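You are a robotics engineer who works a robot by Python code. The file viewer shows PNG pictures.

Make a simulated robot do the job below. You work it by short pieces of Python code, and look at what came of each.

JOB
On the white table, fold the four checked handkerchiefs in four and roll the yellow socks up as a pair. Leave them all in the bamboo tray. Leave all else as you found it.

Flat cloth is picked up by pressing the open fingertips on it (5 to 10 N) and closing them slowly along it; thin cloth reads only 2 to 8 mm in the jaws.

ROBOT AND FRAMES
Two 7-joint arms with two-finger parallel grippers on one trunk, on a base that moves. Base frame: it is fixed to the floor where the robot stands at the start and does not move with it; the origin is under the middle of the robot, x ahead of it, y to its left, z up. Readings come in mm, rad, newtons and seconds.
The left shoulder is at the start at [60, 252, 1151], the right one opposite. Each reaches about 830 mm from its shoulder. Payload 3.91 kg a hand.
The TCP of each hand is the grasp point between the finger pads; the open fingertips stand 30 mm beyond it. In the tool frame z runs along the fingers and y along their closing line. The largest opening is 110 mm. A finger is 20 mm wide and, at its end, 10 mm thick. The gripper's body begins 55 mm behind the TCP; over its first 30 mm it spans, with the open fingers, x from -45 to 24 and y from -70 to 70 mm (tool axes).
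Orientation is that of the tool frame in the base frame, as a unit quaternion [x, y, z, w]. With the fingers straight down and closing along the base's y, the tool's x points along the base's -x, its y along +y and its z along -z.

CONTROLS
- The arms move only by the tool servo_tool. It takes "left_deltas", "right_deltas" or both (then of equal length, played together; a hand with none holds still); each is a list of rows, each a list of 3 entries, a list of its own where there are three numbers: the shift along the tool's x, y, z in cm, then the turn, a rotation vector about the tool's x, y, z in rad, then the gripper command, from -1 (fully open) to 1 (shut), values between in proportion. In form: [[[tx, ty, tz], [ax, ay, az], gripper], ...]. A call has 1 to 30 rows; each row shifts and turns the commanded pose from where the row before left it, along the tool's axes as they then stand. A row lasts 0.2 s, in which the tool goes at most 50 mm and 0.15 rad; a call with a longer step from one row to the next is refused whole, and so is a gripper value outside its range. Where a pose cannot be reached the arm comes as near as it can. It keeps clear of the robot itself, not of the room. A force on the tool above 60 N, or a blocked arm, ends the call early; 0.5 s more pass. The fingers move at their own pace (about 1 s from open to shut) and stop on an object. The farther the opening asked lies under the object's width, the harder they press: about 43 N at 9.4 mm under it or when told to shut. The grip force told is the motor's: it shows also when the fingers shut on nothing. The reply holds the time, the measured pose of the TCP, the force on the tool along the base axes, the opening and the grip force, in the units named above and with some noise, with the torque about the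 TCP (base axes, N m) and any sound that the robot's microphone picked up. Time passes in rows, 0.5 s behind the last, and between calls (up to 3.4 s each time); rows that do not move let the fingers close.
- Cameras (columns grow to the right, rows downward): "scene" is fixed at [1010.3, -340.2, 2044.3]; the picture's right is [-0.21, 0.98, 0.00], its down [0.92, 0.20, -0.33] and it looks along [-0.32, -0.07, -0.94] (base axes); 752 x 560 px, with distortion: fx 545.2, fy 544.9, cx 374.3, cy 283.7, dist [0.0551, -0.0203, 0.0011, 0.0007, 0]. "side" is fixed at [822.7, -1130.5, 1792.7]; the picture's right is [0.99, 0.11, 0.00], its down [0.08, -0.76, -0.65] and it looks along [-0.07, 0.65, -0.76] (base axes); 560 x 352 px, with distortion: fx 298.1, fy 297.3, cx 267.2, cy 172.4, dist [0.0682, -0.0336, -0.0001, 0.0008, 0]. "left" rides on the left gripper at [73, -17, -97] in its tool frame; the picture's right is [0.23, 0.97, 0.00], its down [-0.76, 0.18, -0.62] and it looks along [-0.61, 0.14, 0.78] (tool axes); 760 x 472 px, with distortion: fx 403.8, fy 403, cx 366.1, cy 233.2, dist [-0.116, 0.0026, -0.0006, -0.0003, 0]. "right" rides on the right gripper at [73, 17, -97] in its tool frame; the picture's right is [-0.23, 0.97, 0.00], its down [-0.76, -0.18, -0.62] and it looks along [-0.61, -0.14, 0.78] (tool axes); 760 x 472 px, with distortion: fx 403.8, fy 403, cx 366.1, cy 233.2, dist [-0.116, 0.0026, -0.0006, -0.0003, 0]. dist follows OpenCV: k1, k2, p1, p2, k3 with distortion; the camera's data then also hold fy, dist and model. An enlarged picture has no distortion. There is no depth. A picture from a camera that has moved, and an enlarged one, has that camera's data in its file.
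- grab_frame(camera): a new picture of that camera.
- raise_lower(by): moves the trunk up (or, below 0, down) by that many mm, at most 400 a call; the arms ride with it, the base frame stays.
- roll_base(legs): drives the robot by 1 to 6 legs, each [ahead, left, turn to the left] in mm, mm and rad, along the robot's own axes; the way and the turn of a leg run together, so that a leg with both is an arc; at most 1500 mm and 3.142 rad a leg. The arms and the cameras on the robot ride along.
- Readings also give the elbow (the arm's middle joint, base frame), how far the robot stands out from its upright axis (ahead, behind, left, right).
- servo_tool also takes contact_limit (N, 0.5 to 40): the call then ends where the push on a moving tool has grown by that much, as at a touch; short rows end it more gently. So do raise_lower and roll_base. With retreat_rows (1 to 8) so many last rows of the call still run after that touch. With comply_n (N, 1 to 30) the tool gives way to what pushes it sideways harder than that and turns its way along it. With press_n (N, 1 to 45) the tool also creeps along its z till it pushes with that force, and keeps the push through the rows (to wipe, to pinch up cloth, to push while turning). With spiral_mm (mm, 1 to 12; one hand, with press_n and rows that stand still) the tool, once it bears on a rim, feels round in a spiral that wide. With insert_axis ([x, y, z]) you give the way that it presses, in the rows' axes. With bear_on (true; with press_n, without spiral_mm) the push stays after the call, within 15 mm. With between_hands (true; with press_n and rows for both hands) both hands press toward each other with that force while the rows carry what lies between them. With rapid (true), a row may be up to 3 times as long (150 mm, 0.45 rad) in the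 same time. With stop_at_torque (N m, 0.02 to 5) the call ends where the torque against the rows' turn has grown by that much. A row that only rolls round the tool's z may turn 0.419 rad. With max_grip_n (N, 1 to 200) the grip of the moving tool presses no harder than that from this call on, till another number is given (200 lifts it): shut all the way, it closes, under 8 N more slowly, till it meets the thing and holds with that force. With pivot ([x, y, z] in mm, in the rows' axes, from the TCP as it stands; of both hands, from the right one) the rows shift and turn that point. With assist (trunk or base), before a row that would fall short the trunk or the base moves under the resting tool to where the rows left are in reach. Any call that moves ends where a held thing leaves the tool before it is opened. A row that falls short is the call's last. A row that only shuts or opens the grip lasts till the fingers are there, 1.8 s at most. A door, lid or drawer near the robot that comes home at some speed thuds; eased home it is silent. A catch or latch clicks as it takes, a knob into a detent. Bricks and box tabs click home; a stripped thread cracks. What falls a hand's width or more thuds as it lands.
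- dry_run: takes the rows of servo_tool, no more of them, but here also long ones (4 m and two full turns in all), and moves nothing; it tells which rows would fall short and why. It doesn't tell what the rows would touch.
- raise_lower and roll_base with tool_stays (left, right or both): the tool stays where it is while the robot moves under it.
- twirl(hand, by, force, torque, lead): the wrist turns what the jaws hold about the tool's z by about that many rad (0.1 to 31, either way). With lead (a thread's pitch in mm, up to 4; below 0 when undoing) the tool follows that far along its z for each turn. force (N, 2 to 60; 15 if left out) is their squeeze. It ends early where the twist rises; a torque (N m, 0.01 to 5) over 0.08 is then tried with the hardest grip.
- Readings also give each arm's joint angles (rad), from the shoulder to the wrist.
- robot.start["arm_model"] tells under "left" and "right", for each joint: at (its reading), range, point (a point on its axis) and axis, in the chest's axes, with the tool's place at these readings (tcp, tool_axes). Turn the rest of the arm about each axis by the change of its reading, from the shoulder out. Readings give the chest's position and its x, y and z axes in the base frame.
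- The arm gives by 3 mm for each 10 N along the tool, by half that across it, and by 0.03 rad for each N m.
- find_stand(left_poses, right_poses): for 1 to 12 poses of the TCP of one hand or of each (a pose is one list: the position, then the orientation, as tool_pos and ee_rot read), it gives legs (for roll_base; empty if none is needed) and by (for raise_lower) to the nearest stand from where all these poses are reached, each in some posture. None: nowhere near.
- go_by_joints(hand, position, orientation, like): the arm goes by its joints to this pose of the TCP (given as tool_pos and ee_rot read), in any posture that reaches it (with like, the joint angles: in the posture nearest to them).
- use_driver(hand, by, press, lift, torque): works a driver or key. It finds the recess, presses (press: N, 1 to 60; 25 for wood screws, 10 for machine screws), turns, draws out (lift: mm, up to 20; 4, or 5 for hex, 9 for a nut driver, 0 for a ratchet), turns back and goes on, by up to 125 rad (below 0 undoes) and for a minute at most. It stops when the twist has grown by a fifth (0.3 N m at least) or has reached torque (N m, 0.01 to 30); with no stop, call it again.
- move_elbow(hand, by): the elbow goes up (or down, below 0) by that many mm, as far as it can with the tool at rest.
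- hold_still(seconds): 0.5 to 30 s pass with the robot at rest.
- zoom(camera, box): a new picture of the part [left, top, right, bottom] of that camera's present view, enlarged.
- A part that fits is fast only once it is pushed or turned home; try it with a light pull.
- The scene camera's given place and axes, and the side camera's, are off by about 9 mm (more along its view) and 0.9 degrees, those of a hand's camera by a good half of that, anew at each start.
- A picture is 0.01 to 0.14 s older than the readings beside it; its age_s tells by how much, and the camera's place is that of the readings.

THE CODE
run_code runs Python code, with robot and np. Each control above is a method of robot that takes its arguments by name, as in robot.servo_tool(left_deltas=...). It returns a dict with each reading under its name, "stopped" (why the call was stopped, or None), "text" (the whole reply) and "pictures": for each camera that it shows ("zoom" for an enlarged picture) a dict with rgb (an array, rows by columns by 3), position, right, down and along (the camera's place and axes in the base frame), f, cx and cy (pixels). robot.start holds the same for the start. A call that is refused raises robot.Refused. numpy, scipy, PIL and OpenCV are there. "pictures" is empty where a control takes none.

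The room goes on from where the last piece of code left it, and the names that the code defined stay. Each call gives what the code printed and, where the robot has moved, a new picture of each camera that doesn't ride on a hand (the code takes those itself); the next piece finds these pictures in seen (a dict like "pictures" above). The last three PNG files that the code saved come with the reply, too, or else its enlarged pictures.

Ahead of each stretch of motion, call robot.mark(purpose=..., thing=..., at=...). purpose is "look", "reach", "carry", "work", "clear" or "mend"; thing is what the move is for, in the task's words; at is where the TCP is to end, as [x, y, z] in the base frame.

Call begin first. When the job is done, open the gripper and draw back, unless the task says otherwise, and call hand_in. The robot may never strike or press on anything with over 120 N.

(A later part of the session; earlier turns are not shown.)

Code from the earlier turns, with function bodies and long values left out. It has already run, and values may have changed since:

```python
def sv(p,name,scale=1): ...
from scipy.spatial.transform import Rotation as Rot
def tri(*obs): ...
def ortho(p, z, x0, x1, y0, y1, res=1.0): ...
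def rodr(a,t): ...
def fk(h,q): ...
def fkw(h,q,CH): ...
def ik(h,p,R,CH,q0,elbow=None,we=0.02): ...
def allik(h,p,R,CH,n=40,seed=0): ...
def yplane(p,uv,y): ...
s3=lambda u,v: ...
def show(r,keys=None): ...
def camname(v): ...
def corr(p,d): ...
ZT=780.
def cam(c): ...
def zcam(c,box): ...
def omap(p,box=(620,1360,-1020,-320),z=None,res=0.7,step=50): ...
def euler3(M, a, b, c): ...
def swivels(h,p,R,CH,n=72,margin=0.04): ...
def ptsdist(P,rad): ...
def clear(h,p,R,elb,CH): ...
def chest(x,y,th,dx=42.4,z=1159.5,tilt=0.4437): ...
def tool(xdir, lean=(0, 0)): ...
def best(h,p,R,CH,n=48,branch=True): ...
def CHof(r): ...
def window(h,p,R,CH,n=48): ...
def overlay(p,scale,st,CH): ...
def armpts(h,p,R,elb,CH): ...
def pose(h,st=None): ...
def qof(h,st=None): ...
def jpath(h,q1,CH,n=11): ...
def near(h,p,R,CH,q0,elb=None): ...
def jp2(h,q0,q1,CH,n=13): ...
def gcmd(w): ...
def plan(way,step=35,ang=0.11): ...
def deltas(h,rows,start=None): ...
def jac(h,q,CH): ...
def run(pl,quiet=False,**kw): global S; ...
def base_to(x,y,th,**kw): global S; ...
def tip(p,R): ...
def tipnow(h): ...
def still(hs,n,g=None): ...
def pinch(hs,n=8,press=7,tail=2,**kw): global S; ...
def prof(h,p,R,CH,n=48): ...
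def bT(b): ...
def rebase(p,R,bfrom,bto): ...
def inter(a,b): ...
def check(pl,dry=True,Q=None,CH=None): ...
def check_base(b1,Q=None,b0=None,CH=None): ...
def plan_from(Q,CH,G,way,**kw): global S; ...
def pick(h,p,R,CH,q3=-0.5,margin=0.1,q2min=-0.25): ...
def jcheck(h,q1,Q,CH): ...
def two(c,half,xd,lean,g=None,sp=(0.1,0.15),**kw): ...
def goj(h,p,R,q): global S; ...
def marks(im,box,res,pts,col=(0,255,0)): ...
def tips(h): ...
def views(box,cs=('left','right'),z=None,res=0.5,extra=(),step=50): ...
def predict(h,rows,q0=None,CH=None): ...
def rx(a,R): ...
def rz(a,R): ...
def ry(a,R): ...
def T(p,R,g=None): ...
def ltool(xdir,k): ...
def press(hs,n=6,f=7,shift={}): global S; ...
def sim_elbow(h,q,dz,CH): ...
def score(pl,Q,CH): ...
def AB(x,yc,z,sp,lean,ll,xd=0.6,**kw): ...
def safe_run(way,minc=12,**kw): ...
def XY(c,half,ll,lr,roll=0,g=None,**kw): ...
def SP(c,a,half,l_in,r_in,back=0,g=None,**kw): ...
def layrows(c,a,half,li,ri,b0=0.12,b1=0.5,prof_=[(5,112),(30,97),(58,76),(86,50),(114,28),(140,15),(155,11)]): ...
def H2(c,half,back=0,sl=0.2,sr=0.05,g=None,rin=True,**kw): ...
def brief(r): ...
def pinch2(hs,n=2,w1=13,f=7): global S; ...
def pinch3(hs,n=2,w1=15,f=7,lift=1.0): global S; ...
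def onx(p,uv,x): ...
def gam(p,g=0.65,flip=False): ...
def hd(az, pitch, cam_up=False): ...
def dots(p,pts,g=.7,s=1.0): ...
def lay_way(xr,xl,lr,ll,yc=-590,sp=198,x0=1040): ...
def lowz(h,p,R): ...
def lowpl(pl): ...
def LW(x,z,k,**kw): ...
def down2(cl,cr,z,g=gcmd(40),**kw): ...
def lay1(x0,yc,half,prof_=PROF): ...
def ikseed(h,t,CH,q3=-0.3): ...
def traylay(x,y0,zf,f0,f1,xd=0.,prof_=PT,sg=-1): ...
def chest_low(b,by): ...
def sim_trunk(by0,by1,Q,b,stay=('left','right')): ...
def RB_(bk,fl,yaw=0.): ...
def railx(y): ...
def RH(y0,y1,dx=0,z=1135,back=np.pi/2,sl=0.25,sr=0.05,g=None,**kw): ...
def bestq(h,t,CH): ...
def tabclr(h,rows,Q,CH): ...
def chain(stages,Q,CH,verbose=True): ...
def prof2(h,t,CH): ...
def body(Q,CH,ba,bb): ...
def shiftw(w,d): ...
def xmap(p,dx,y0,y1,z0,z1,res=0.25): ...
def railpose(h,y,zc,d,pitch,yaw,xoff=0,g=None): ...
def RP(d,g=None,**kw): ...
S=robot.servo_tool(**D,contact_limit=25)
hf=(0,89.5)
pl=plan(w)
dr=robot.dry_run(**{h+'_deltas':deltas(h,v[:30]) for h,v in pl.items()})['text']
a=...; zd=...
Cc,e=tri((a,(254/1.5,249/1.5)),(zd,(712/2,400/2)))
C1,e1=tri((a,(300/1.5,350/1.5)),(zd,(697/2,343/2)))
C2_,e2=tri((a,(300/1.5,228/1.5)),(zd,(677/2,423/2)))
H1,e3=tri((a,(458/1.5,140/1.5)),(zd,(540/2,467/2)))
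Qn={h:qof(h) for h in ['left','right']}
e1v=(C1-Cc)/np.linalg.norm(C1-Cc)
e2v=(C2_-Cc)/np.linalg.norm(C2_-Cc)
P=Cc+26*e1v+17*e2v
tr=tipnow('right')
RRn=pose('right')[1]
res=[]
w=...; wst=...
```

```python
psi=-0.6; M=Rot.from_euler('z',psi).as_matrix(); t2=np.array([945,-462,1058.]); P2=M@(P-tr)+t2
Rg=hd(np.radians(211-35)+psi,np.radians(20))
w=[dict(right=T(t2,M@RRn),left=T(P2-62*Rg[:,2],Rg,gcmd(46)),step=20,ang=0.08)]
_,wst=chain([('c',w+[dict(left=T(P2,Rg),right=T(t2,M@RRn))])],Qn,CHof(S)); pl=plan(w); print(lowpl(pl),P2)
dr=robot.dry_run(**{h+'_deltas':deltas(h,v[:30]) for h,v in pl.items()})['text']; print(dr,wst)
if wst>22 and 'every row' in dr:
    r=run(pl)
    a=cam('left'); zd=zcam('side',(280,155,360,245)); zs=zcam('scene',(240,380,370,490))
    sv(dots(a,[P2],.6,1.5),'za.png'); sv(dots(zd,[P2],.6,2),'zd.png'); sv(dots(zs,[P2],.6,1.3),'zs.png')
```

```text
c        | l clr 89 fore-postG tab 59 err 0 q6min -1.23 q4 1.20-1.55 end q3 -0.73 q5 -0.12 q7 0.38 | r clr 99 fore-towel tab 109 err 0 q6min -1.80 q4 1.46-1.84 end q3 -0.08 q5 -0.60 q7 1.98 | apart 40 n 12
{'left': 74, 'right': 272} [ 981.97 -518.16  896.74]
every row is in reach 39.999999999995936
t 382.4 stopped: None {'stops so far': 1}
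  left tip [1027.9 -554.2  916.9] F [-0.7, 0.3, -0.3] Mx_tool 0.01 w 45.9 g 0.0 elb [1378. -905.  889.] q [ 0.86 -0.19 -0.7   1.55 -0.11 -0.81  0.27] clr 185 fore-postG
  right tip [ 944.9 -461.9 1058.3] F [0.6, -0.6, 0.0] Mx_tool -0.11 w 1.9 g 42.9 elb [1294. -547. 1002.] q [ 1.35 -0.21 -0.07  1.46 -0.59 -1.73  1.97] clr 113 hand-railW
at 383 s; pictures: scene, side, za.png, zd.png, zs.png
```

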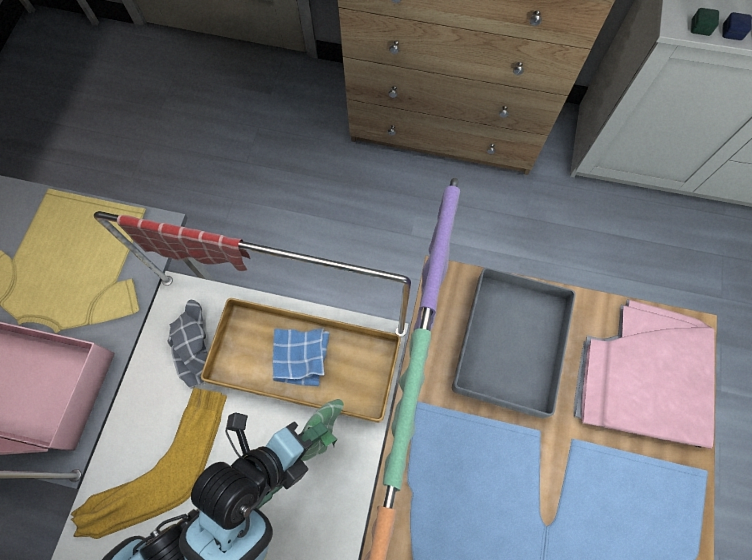

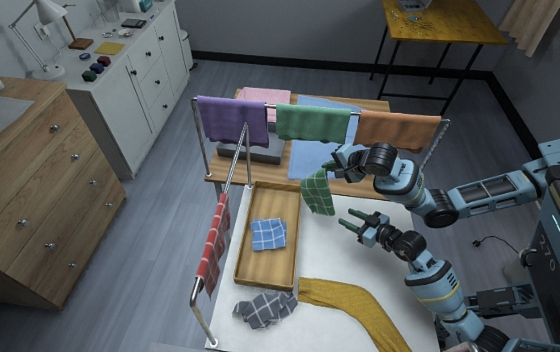

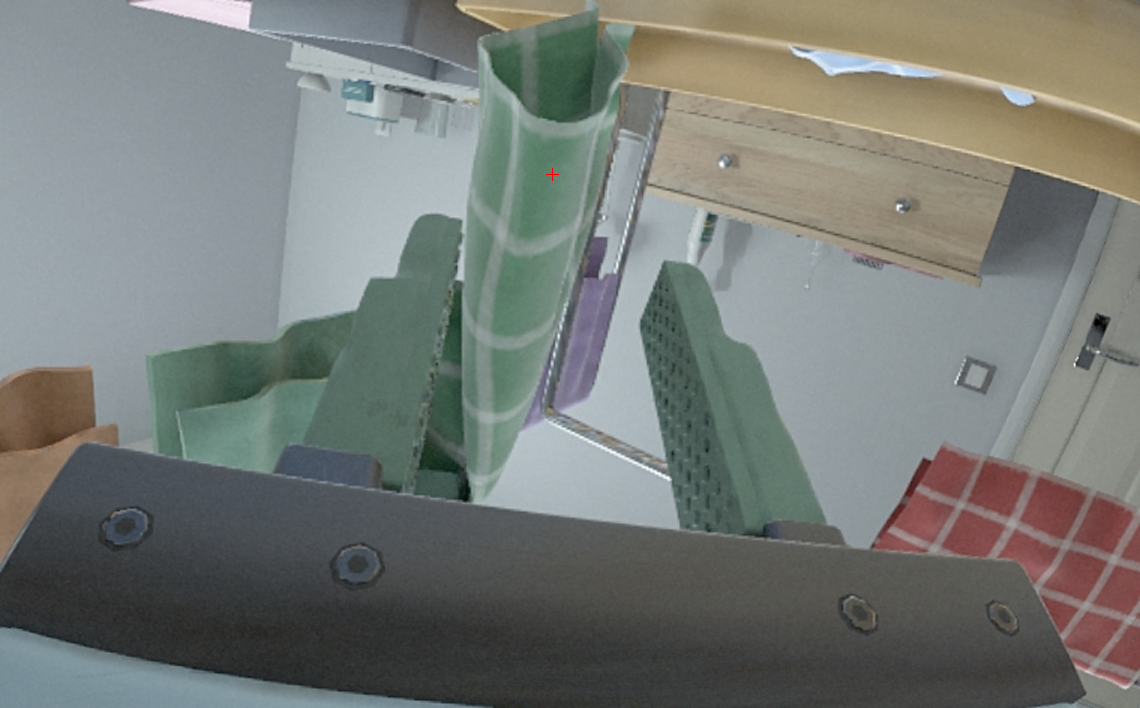

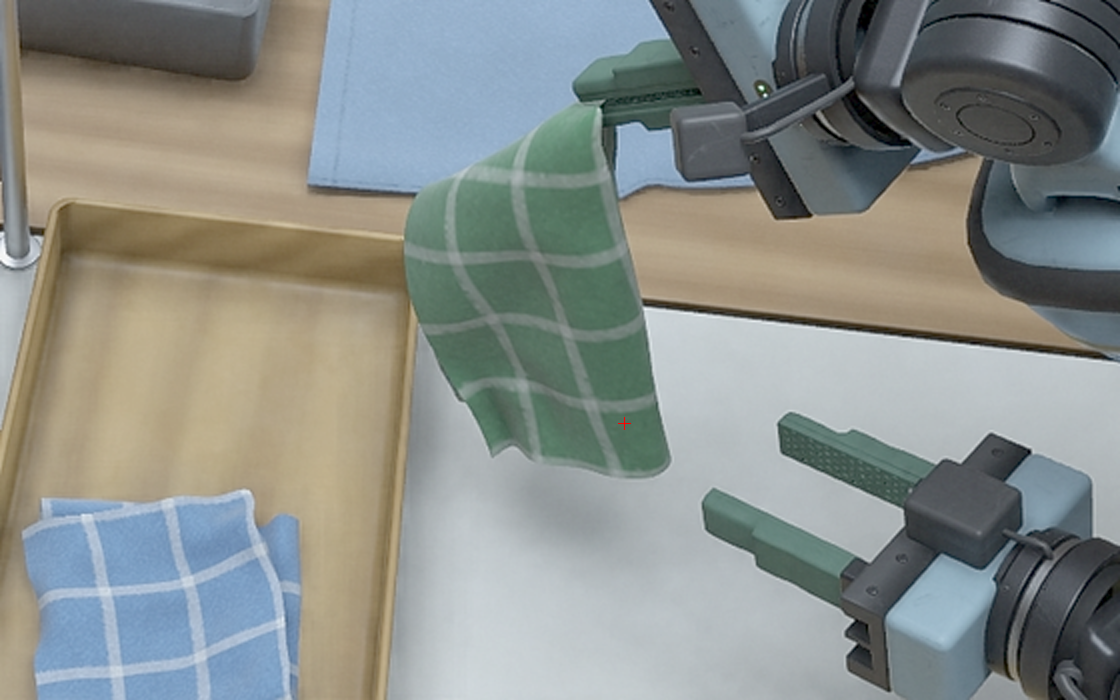

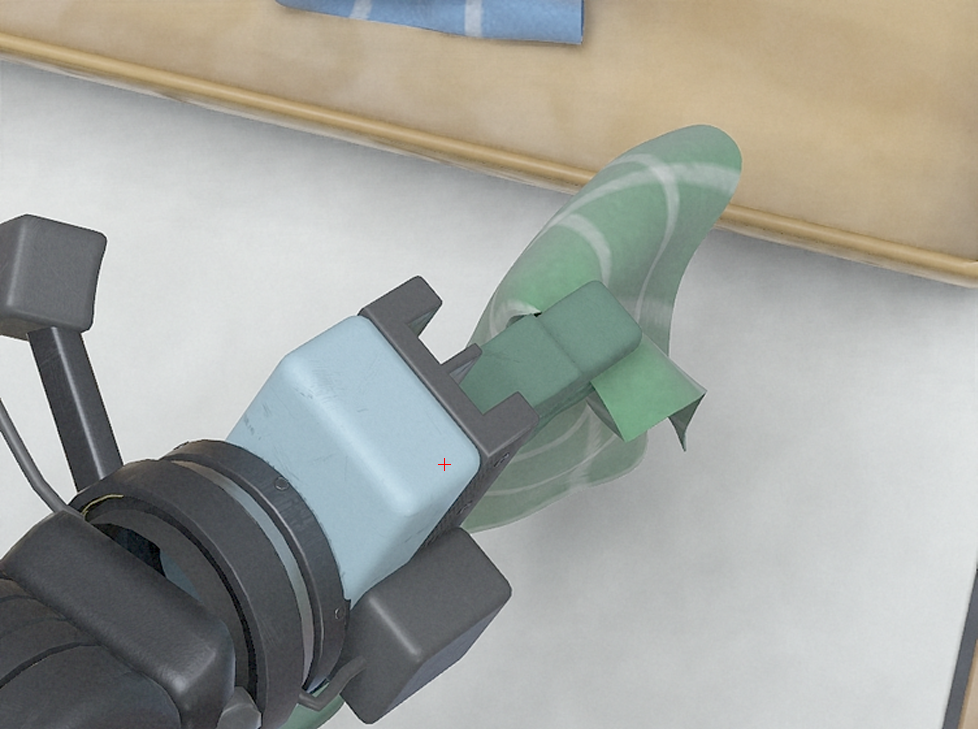

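```python
N0,e=tri((a,(522/1.5,118/1.5)),(zd,(668/2,465/2))); N1,e1=tri((a,(505/1.5,243/1.5)),(zd,(654/2,400/2))); print(N0,e,N1,e1,np.linalg.norm(N0-N1))
tr=tipnow('right'); RRn=pose('right')[1]; Qn={h:qof(h) for h in ['left','right']}
az0=np.radians(176)-0.6; ad=np.array([np.cos(az0+np.radians(35)),np.sin(az0+np.radians(35)),0])
Pn=N0+(N1-N0)*0.62+19*ad+np.array([0,0,-5]); print(Pn,P2)
res=[]
for t2 in [(945,-462,1058),(935,-440,1062),(925,-430,1070)]:
  for ps2 in (-0.25,-0.45,-0.6):
    M=Rot.from_euler('z',ps2).as_matrix(); t2=np.array(t2,float); P3=M@(Pn-tr)+t2
    Rg=hd(az0+np.radians(33)+ps2,np.radians(17))
    w=[dict(right=T(t2,M@RRn),left=T(P3-50*Rg[:,2],Rg),step=25),dict(left=T(P3,Rg),right=T(t2,M@RRn),step=15)]
    print(t2,ps2,P3.round(),end=' '); chain([('c',w)],Qn,CHof(S))
```

```text
[1006.43 -524.02  880.69] [3.7, 3.7] [ 993.65 -516.    918.76] [2.9, 2.9] 40.947308998112725
[ 979.54 -517.93  899.3 ] [ 981.97 -518.16  896.74]
[ 945. -462. 1058.] -0.25 [ 965. -525.  899.] c        | l clr 167 hand-towel tab 67 err 0 q6min -0.97 q4 1.03-1.51 end q3 -0.95 q5 -0.59 q7 1.10 | r clr 115 hand-railW tab 166 err 0 q6min -1.77 q4 1.29-1.42 end q3 -0.09 q5 -0.76 q7 2.21 | apart -1 n 8
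[ 945. -462. 1058.] -0.45 [ 952. -527.  899.] c        | l clr 177 elbow-postG tab 63 err 0 q6min -0.79 q4 1.08-1.52 end q3 -0.75 q5 -0.36 q7 0.67 | r clr 116 hand-railW tab 169 err 0 q6min -1.82 q4 1.10-1.41 end q3 -0.07 q5 -0.85 q7 2.42 | apart 40 n 9
[ 945. -462. 1058.] -0.6 [ 942. -528.  899.] c        | l clr 153 fore-postG tab 57 err 0 q6min -0.79 q4 1.05-1.52 end q3 -0.66 q5 0.00 q7 0.24 | r clr 116 hand-railW tab 170 err 0 q6min -1.85 q4 0.92-1.40 end q3 -0.05 q5 -0.90 q7 2.59 | apart 45 n 10
[ 935. -440. 1062.] -0.25 [ 955. -503.  903.] c        | l clr 146 hand-towel tab 68 err 0 q6min -0.96 q4 0.86-1.48 end q3 -1.08 q5 -0.53 q7 1.25 | r clr 99 hand-railW tab 168 err 0 q6min -1.74 q4 1.25-1.41 end q3 -0.06 q5 -0.73 q7 2.20 | apart -1 n 8
[ 935. -440. 1062.] -0.45 [ 942. -505.  903.] c        | l clr 166 hand-towel tab 66 err 0 q6min -0.79 q4 0.93-1.50 end q3 -0.82 q5 -0.39 q7 0.81 | r clr 105 hand-railW tab 170 err 0 q6min -1.78 q4 1.05-1.40 end q3 -0.05 q5 -0.83 q7 2.41 | apart 38 n 9
[ 935. -440. 1062.] -0.6 [ 932. -506.  903.] c        | l clr 165 fore-postG tab 63 err 0 q6min -0.78 q4 0.90-1.50 end q3 -0.68 q5 -0.03 q7 0.31 | r clr 108 hand-railW tab 171 err 0 q6min -1.81 q4 0.86-1.39 end q3 -0.03 q5 -0.88 q7 2.58 | apart 45 n 10
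[ 925. -430. 1070.] -0.25 [ 945. -493.  911.] c        | l clr 136 hand-towel tab 74 err 8 q6min -0.98 q4 0.85-1.47 end q3 -1.05 q5 -0.52 q7 1.22 | r clr 89 hand-railW tab 171 err 0 q6min -1.73 q4 1.19-1.40 end q3 -0.04 q5 -0.72 q7 2.20 | apart 2 n 8
[ 925. -430. 1070.] -0.45 [ 932. -495.  911.] c        | l clr 154 hand-towel tab 64 err 0 q6min -0.79 q4 0.83-1.49 end q3 -0.87 q5 -0.38 q7 0.88 | r clr 95 hand-railW tab 173 err 0 q6min -1.76 q4 0.98-1.39 end q3 -0.03 q5 -0.82 q7 2.42 | apart 39 n 9
[ 925. -430. 1070.] -0.6 [ 922. -496.  911.] c        | l clr 166 elbow-postG tab 61 err 0 q6min -0.78 q4 0.79-1.49 end q3 -0.70 q5 -0.03 q7 0.36 | r clr 98 hand-railW tab 173 err 0 q6min -1.77 q4 0.77-1.38 end q3 -0.01 q5 -0.87 q7 2.60 | apart 45 n 10
at 383 s; pictures: none, as the robot has not moved
```

```python
ps2=-0.55; M=Rot.from_euler('z',ps2).as_matrix(); t2=np.array([950,-462,1058.]); P3=M@(Pn-tr)+t2; Rg=hd(az0+np.radians(33)+ps2,np.radians(17))
w=[dict(right=T(t2,M@RRn),left=T(P3-48*Rg[:,2],Rg,gcmd(56)),step=14,ang=0.07)]
_,wst=chain([('c',w+[dict(left=T(P3,Rg),right=T(t2,M@RRn))])],Qn,CHof(S)); pl=plan(w)
dr=robot.dry_run(**{h+'_deltas':deltas(h,v[:30]) for h,v in pl.items()})['text']; print(dr,wst)
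if wst>22 and 'every row' in dr:
    r=run(pl)
    a=cam('left'); zd=zcam('side',(280,155,360,245))
    sv(dots(a,[P3],.6,1.5),'za.png'); sv(dots(zd,[P3],.6,2),'zd.png')
```

```text
c        | l clr 172 fore-postG tab 61 err 0 q6min -0.80 q4 1.09-1.53 end q3 -0.67 q5 -0.14 q7 0.38 | r clr 115 hand-railW tab 167 err 0 q6min -1.85 q4 1.02-1.42 end q3 -0.07 q5 -0.89 q7 2.51 | apart 43 n 10
every row is in reach 39.999999999995936
t 386.6 stopped: None {'stops so far': 1}
  left tip [ 987.1 -555.4  913.5] F [-0.5, 0.3, -0.3] Mx_tool -0.01 w 55.5 g 0.1 elb [1360. -899.  902.] q [ 0.93 -0.21 -0.66  1.39 -0.11 -0.68  0.28] clr 172 fore-postG
  right tip [ 949.4 -462.2 1056.7] F [0.5, -0.6, -0.3] Mx_tool -0.08 w 1.9 g 43.1 elb [1271. -569. 1063.] q [ 1.55 -0.29 -0.05  1.01 -0.9  -1.85  2.52] clr 130 hand-railW
at 387 s; pictures: scene, side, za.png, zd.png
```

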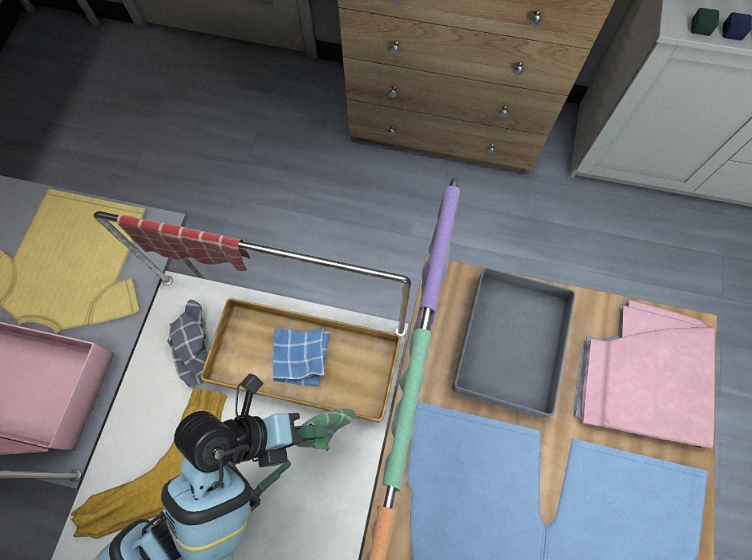

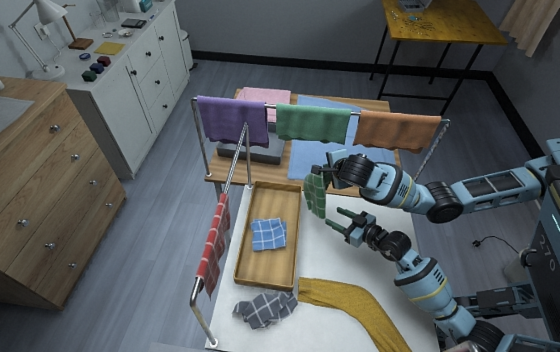

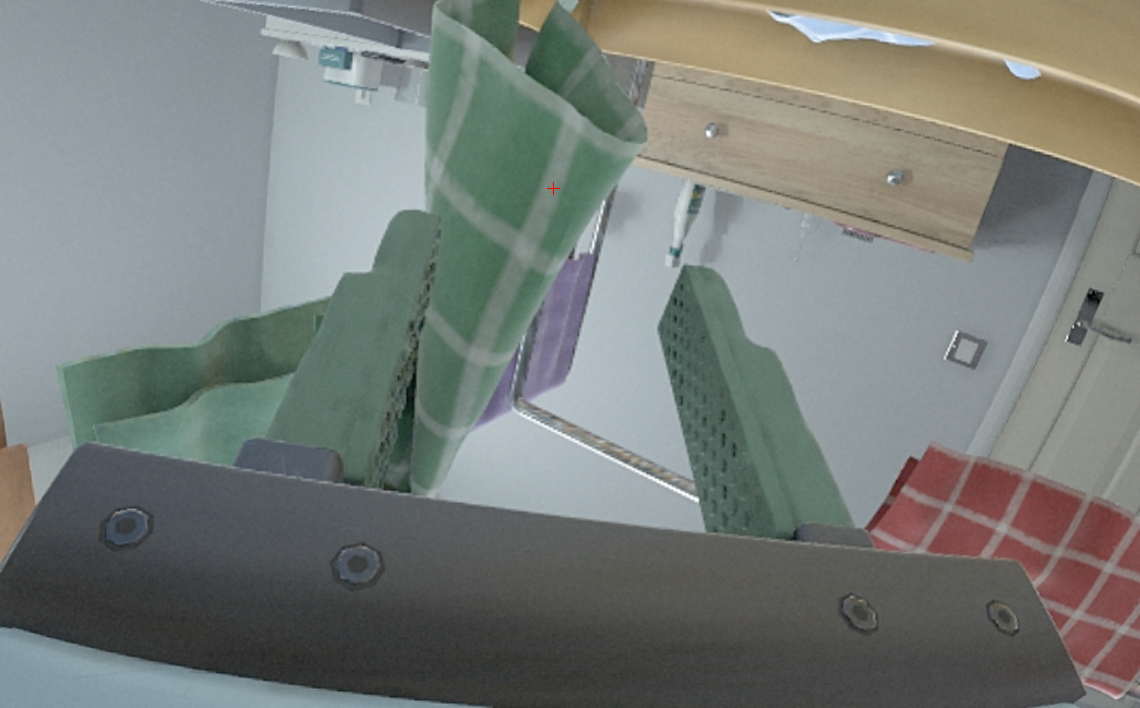

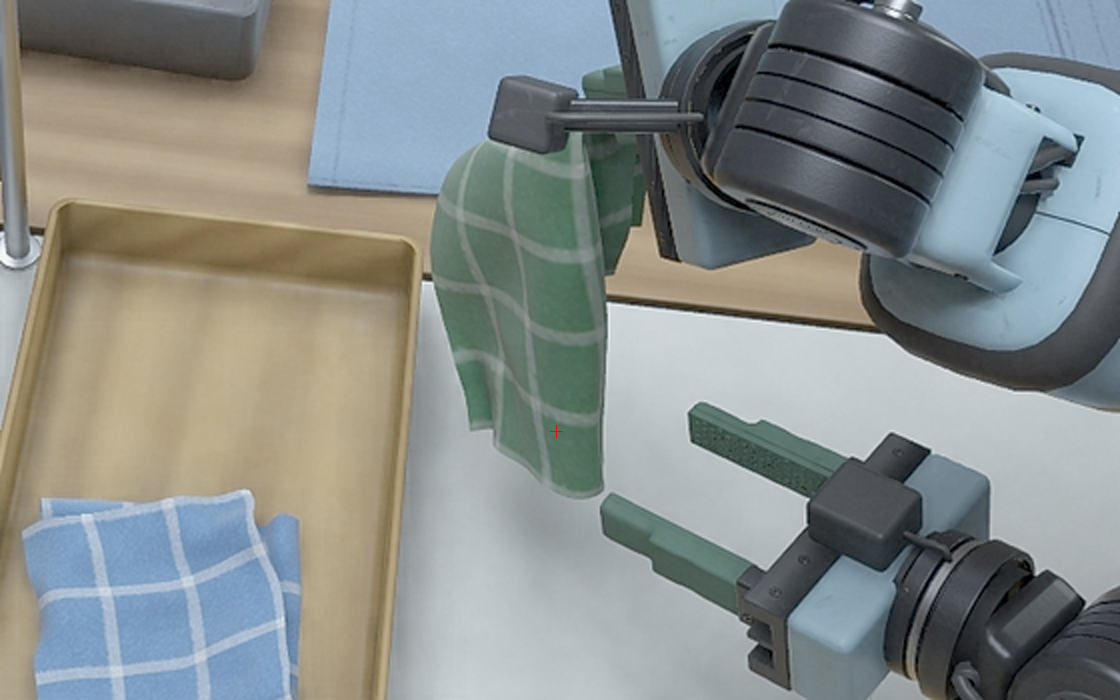

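```python
P4=P3+4*Rg[:,2]-2.5*Rg[:,1]
r=safe_run([dict(left=T(P4,Rg),step=14),dict(left=T(P4+0.8*Rg[:,2],Rg,gcmd(14)),n=4),dict(left=T(P4+1.6*Rg[:,2],Rg,1.),n=4)])
a=cam('left'); zd=zcam('side',(280,155,360,245))
sv(gam(a,.6),'za.png',1.5); sv(gam(zd,.6),'zd.png',2); print(np.linalg.norm(tipnow('left')-tipnow('right')))
```

```text
clear/err {'left': (173, 0)}
t 391.1 stopped: None {'stops so far': 1}
  left tip [ 947.1 -522.7  897.1] F [-0.6, 0.2, -0.2] Mx_tool 0.03 w 1.9 g 42.9 elb [1326. -874.  939.] q [ 1.09 -0.27 -0.69  1.05 -0.17 -0.49  0.42] clr 175 elbow-postG
  right tip [ 949.9 -462.3 1057.5] F [0.2, -0.5, -0.1] Mx_tool -0.05 w 1.9 g 43.0 elb [1271. -569. 1063.] q [ 1.55 -0.29 -0.05  1.02 -0.9  -1.85  2.51] clr 130 hand-railW
171.38571308022787
at 392 s; pictures: scene, side, za.png, zd.png
```

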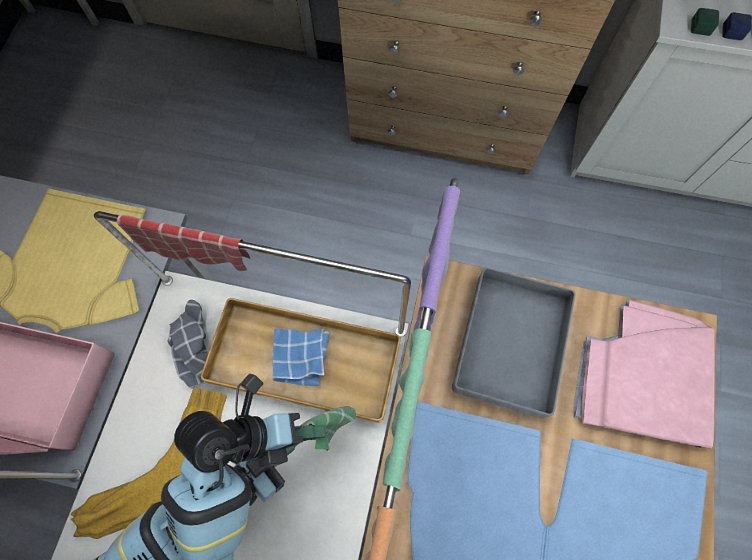

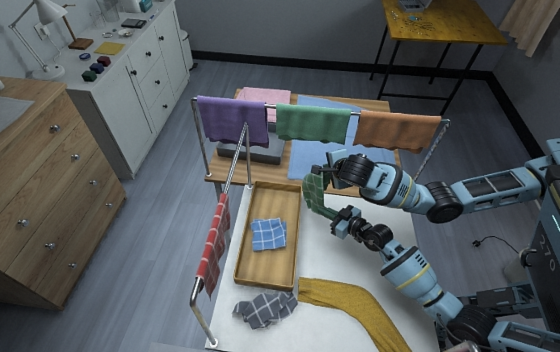

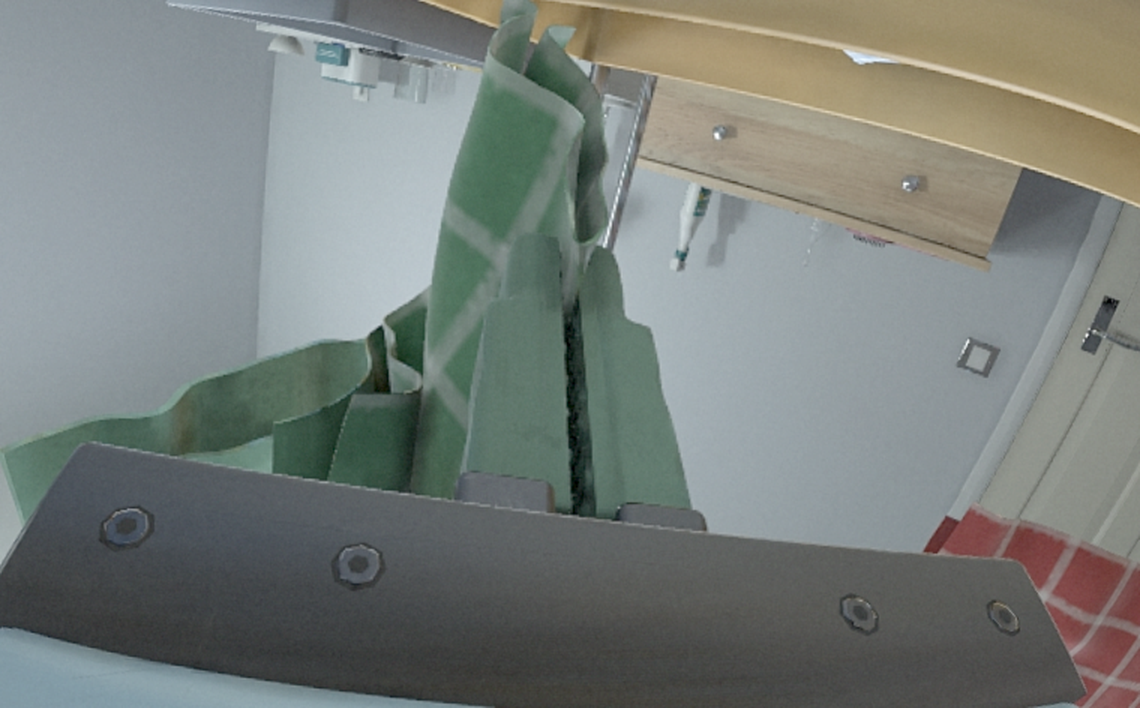

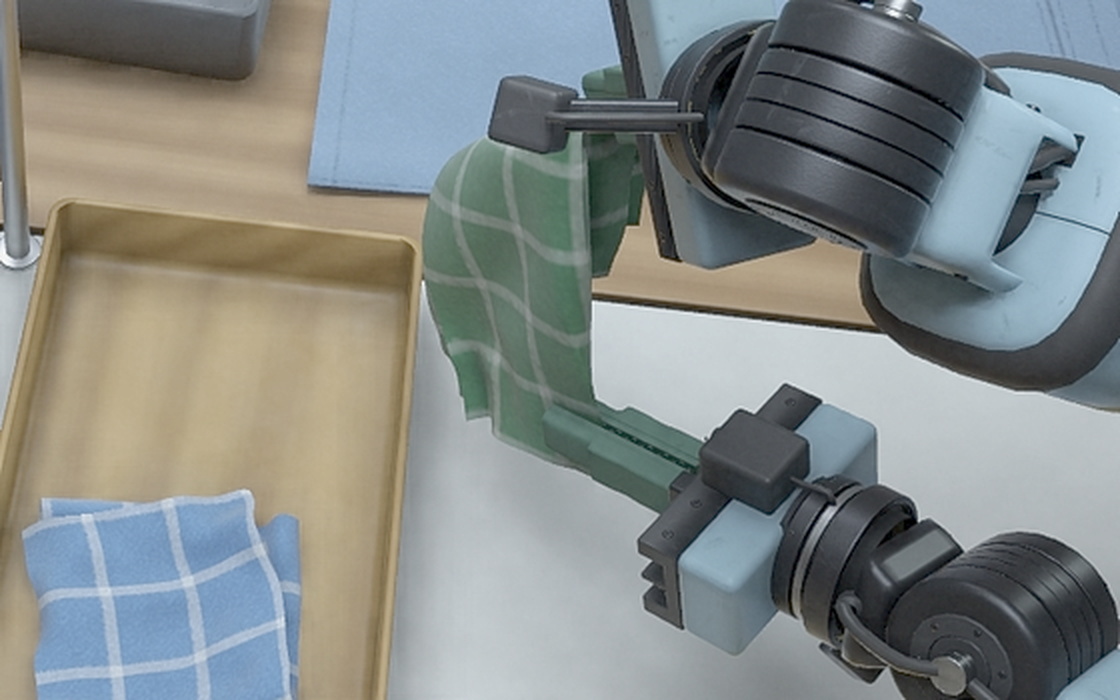

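```python
hf=(0,90)
def HG(c,bk,dl=13,sl=0.12,**kw):
    d=H2(c,hf,bk,sl,0.05,**kw); p,R,g=d['left']; d['left']=(p+dl*R[:,2],R,g); return d
Qn={h:qof(h) for h in ['left','right']}
mid=dict(left=T((975,-600,905),tool(-1.15,(-0.5,0.45))),right=T((960,-478,1000),Rot.from_euler('z',-0.55).as_matrix()@H2((0,0,0),hf,.6)['right'][1]),step=18,ang=0.11)
top=HG((945,-574,ZT+150),.33,step=18,ang=0.11)
pl=plan([mid,top]); print([round(np.linalg.norm((a_[0]+30*a_[1][:,2])-(b_[0]+30*b_[1][:,2]))) for a_,b_ in zip(pl['left'],pl['right'])])
_,wst=chain([('spread',[mid,top])],Qn,CHof(S))
dr=robot.dry_run(**{h+'_deltas':deltas(h,v[:30]) for h,v in pl.items()})['text']; print(dr,wst)
if wst>22 and 'every row' in dr:
    robot.mark(purpose='mend',thing='green checked handkerchief',at=[float(v) for v in top['left'][0]])
    r=run(pl)
    sv(np.hstack([gam(cam('left')),gam(cam('right'))]),'zr.png',1); sv(gam(zcam('side',(280,180,360,280)),.6),'zd.png',2)
```

```text
[166, 162, 158, 156, 154, 154, 155, 155, 156, 159, 164, 171, 179]
spread   | l clr 59 elbow-postG tab 102 err 0 q6min -1.46 q4 0.84-1.28 end q3 -1.03 q5 0.78 q7 -0.70 | r clr 88 fore-towel tab 151 err 0 q6min -1.83 q4 1.10-1.43 end q3 0.09 q5 -0.21 q7 1.45 | apart 37 n 13
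every row is in reach 37.77116234003225
t 394.6 stopped: None {'stops so far': 1}
  left tip [ 941.5 -663.   918.4] F [-0.3, 0.1, 0.0] Mx_tool 0.03 w 1.9 g 43.2 elb [1221. -911. 1081.] q [ 1.67 -0.11 -1.    0.85  0.75 -1.48 -0.71] clr 68 elbow-postG
  right tip [ 944.3 -483.1  929.7] F [0.5, -0.3, 0.1] Mx_tool -0.12 w 1.9 g 43.0 elb [1292. -523. 1000.] q [ 1.36 -0.16  0.09  1.19 -0.2  -1.78  1.45] clr 87 fore-towel
at 395 s; pictures: scene, side, zr.png, zd.png
```

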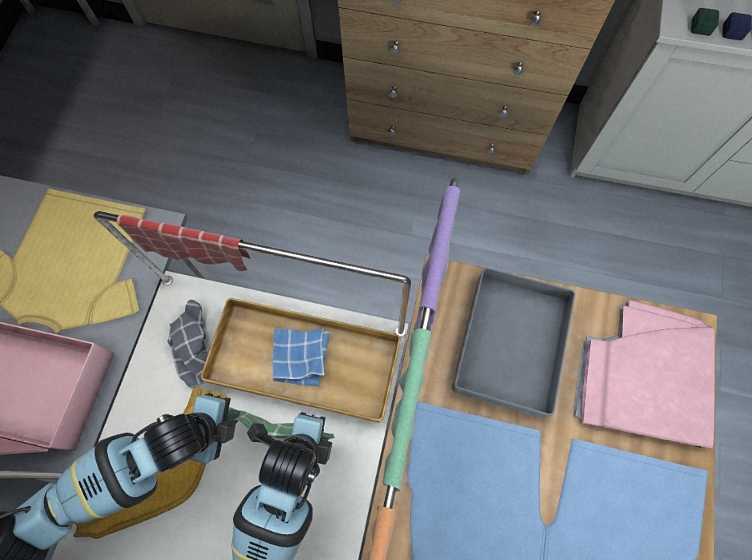

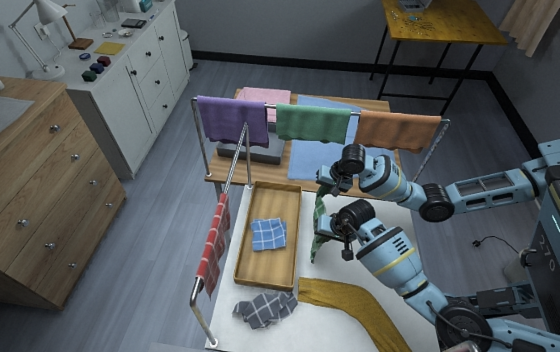

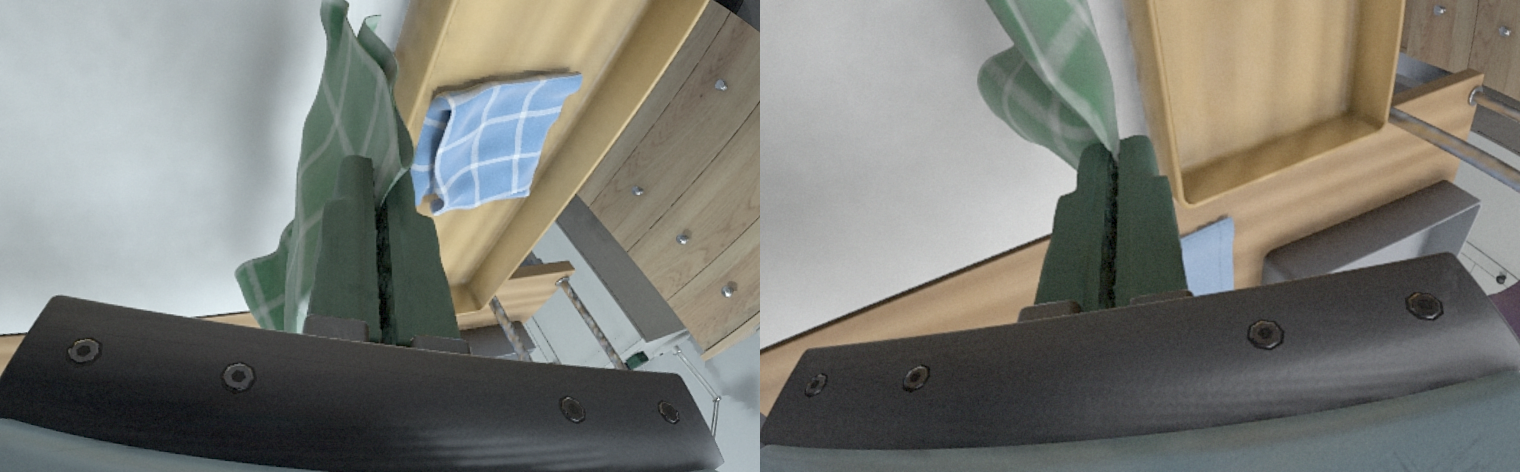

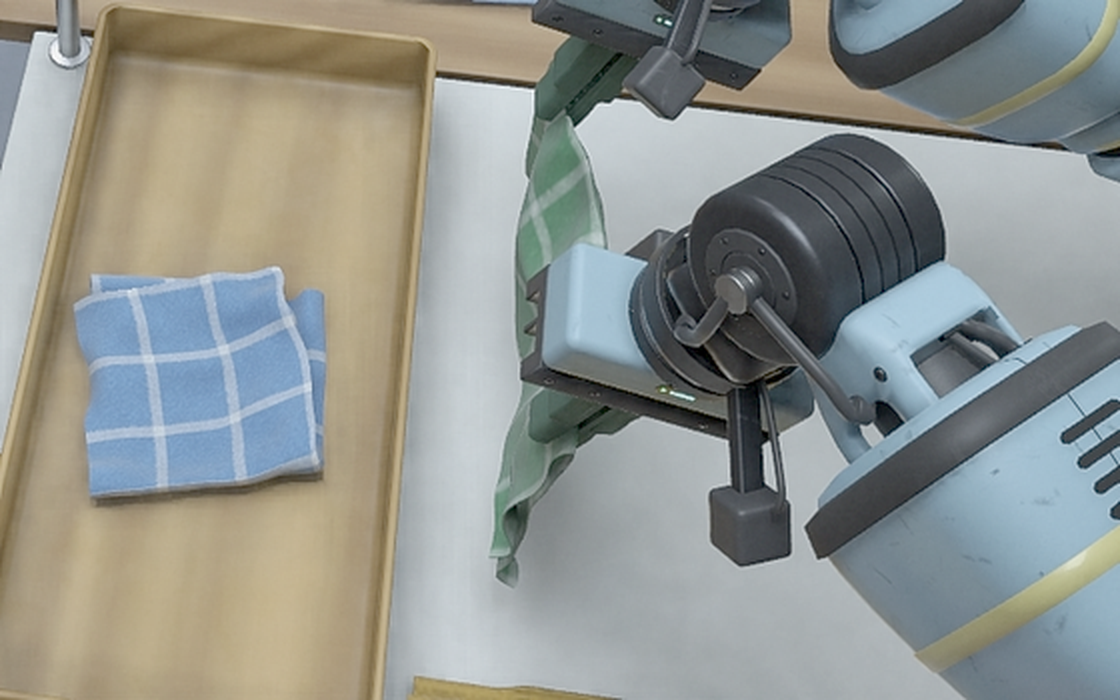

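```python
hf=(0,94.5)
r=safe_run([HG((940,-572,ZT+130),.33,step=10)])
sv(np.hstack([gam(cam('left')),gam(cam('right'))]),'zr.png',1); sv(gam(zcam('scene',(220,390,350,470)),.6),'zd.png',1.4)
```

```text
clear/err {'left': (69, 0), 'right': (82, 0)}
t 396.5 stopped: None {'stops so far': 1}
  left tip [ 935.6 -664.3  897.9] F [-0.4, 0.3, -0.1] Mx_tool 0.06 w 1.9 g 43.5 elb [1224. -908. 1075.] q [ 1.64 -0.12 -1.01  0.8   0.73 -1.42 -0.73] clr 72 elbow-postG
  right tip [ 940.4 -477.4  909.9] F [0.5, 0.0, 0.0] Mx_tool -0.12 w 1.9 g 43.1 elb [1293. -520.  998.] q [ 1.35 -0.15  0.09  1.14 -0.2  -1.74  1.45] clr 82 fore-towel
at 397 s; pictures: scene, side, zr.png, zd.png
```

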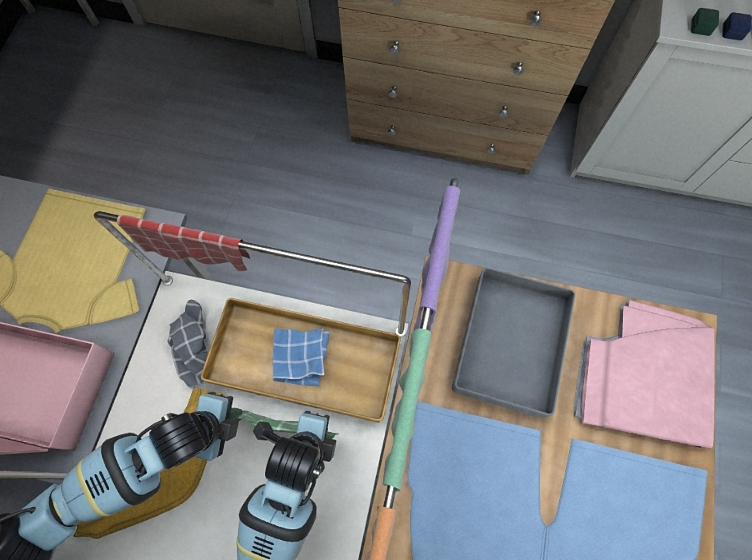

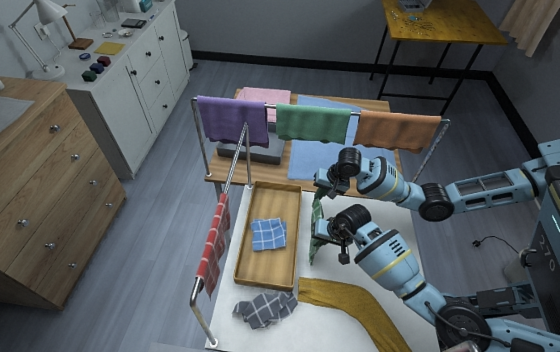

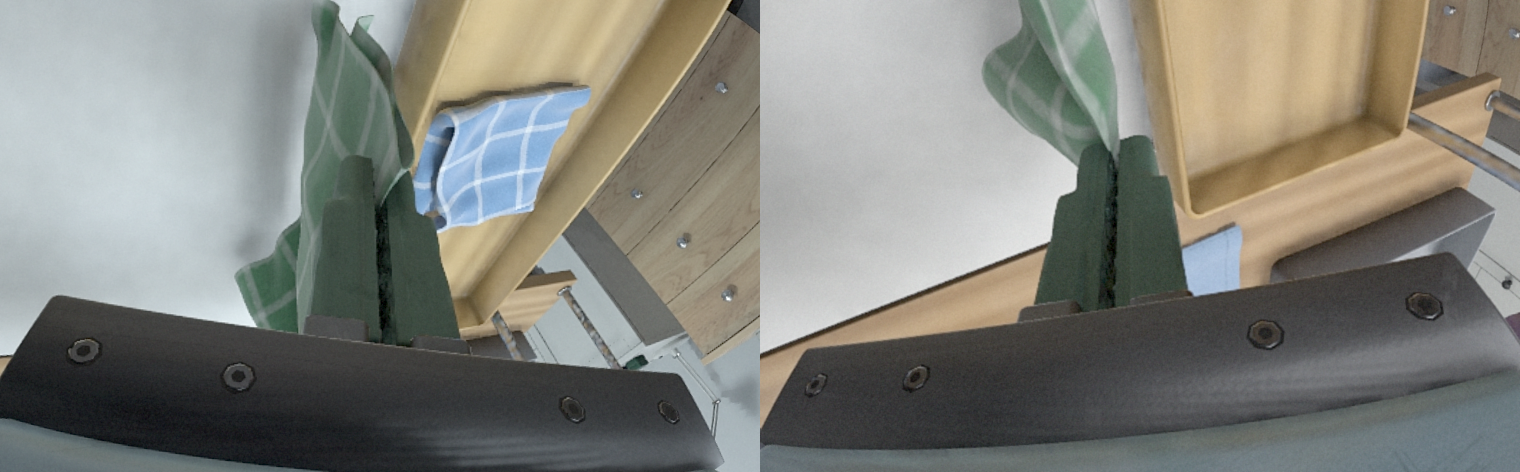

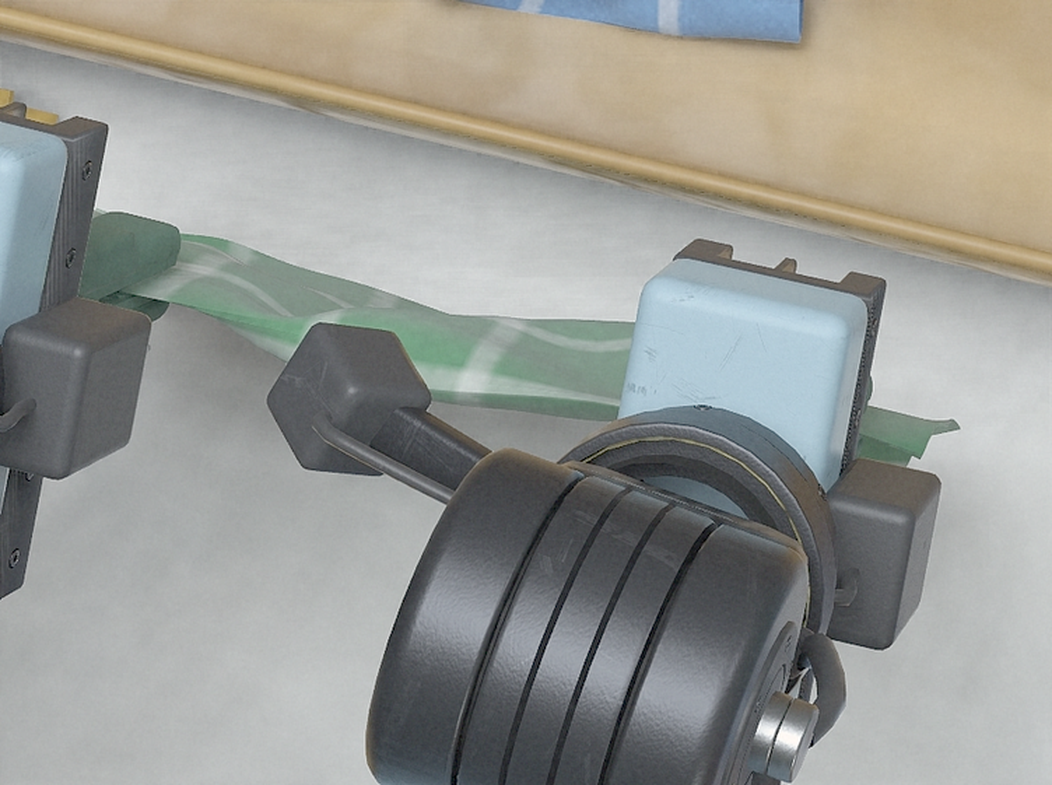

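```python
def HG2(c,half,bk,dl=13,sl=0.1,sr=0.15,**kw):
    d=H2(c,(0,half),bk,sl,sr,**kw); p,R,g=d['left']; d['left']=(p+dl*R[:,2],R,g); return d
PG=[(8,120,.44),(32,103,.5),(60,82,.52),(88,57,.54),(116,35,.55),(142,23,.55),(165,20,.55)]
ly=[HG2((940+d,-571,ZT+z),96,bk,step=16,ang=0.08) for d,z,bk in PG]
Qn={h:qof(h) for h in ['left','right']}; _,wst=chain([('lay',ly)],Qn,CHof(S))
pl=plan(ly); dr=robot.dry_run(**{h+'_deltas':deltas(h,v[:30]) for h,v in pl.items()})['text']; print(dr,wst)
if wst>22 and 'every row' in dr:
    robot.mark(purpose='work',thing='green checked handkerchief',at=[float(v) for v in ly[-1]['right'][0]])
    r=run(pl)
    box=(920,1170,-740,-420)
    sv(np.hstack([omap(zcam('scene',(170,400,390,540)),box,res=0.5),omap(zcam('side',(290,180,420,300)),box,res=0.5)]),'o.png')
    sv(np.hstack([gam(cam('left')),gam(cam('right'))]),'zr.png',1)
```

```text
lay      | l clr 57 elbow-postG tab 108 err 0 q6min -1.53 q4 0.90-1.61 end q3 -1.29 q5 0.30 q7 -0.21 | r clr 88 fore-towel tab 60 err 0 q6min -1.71 q4 1.23-1.97 end q3 -0.07 q5 -0.20 q7 1.52 | apart 51 n 17
every row is in reach 39.999999999995104
t 400.8 stopped: None {'stops so far': 1}
  left tip [1099.  -664.8  788.6] F [-0.5, 0.2, -0.2] Mx_tool 0.08 w 1.9 g 43.2 elb [1277. -988.  952.] q [ 1.25  0.12 -1.31  1.61  0.32 -1.52 -0.18] clr 91 elbow-postG
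  right tip [1104.9 -475.7  800.3] F [0.4, -0.4, 0.2] Mx_tool -0.06 w 1.9 g 43.0 elb [1493. -541.  849.] q [ 0.57 -0.14 -0.03  1.97 -0.24 -1.57  1.46] clr 110 fore-postW
at 401 s; pictures: scene, side, o.png, zr.png
```

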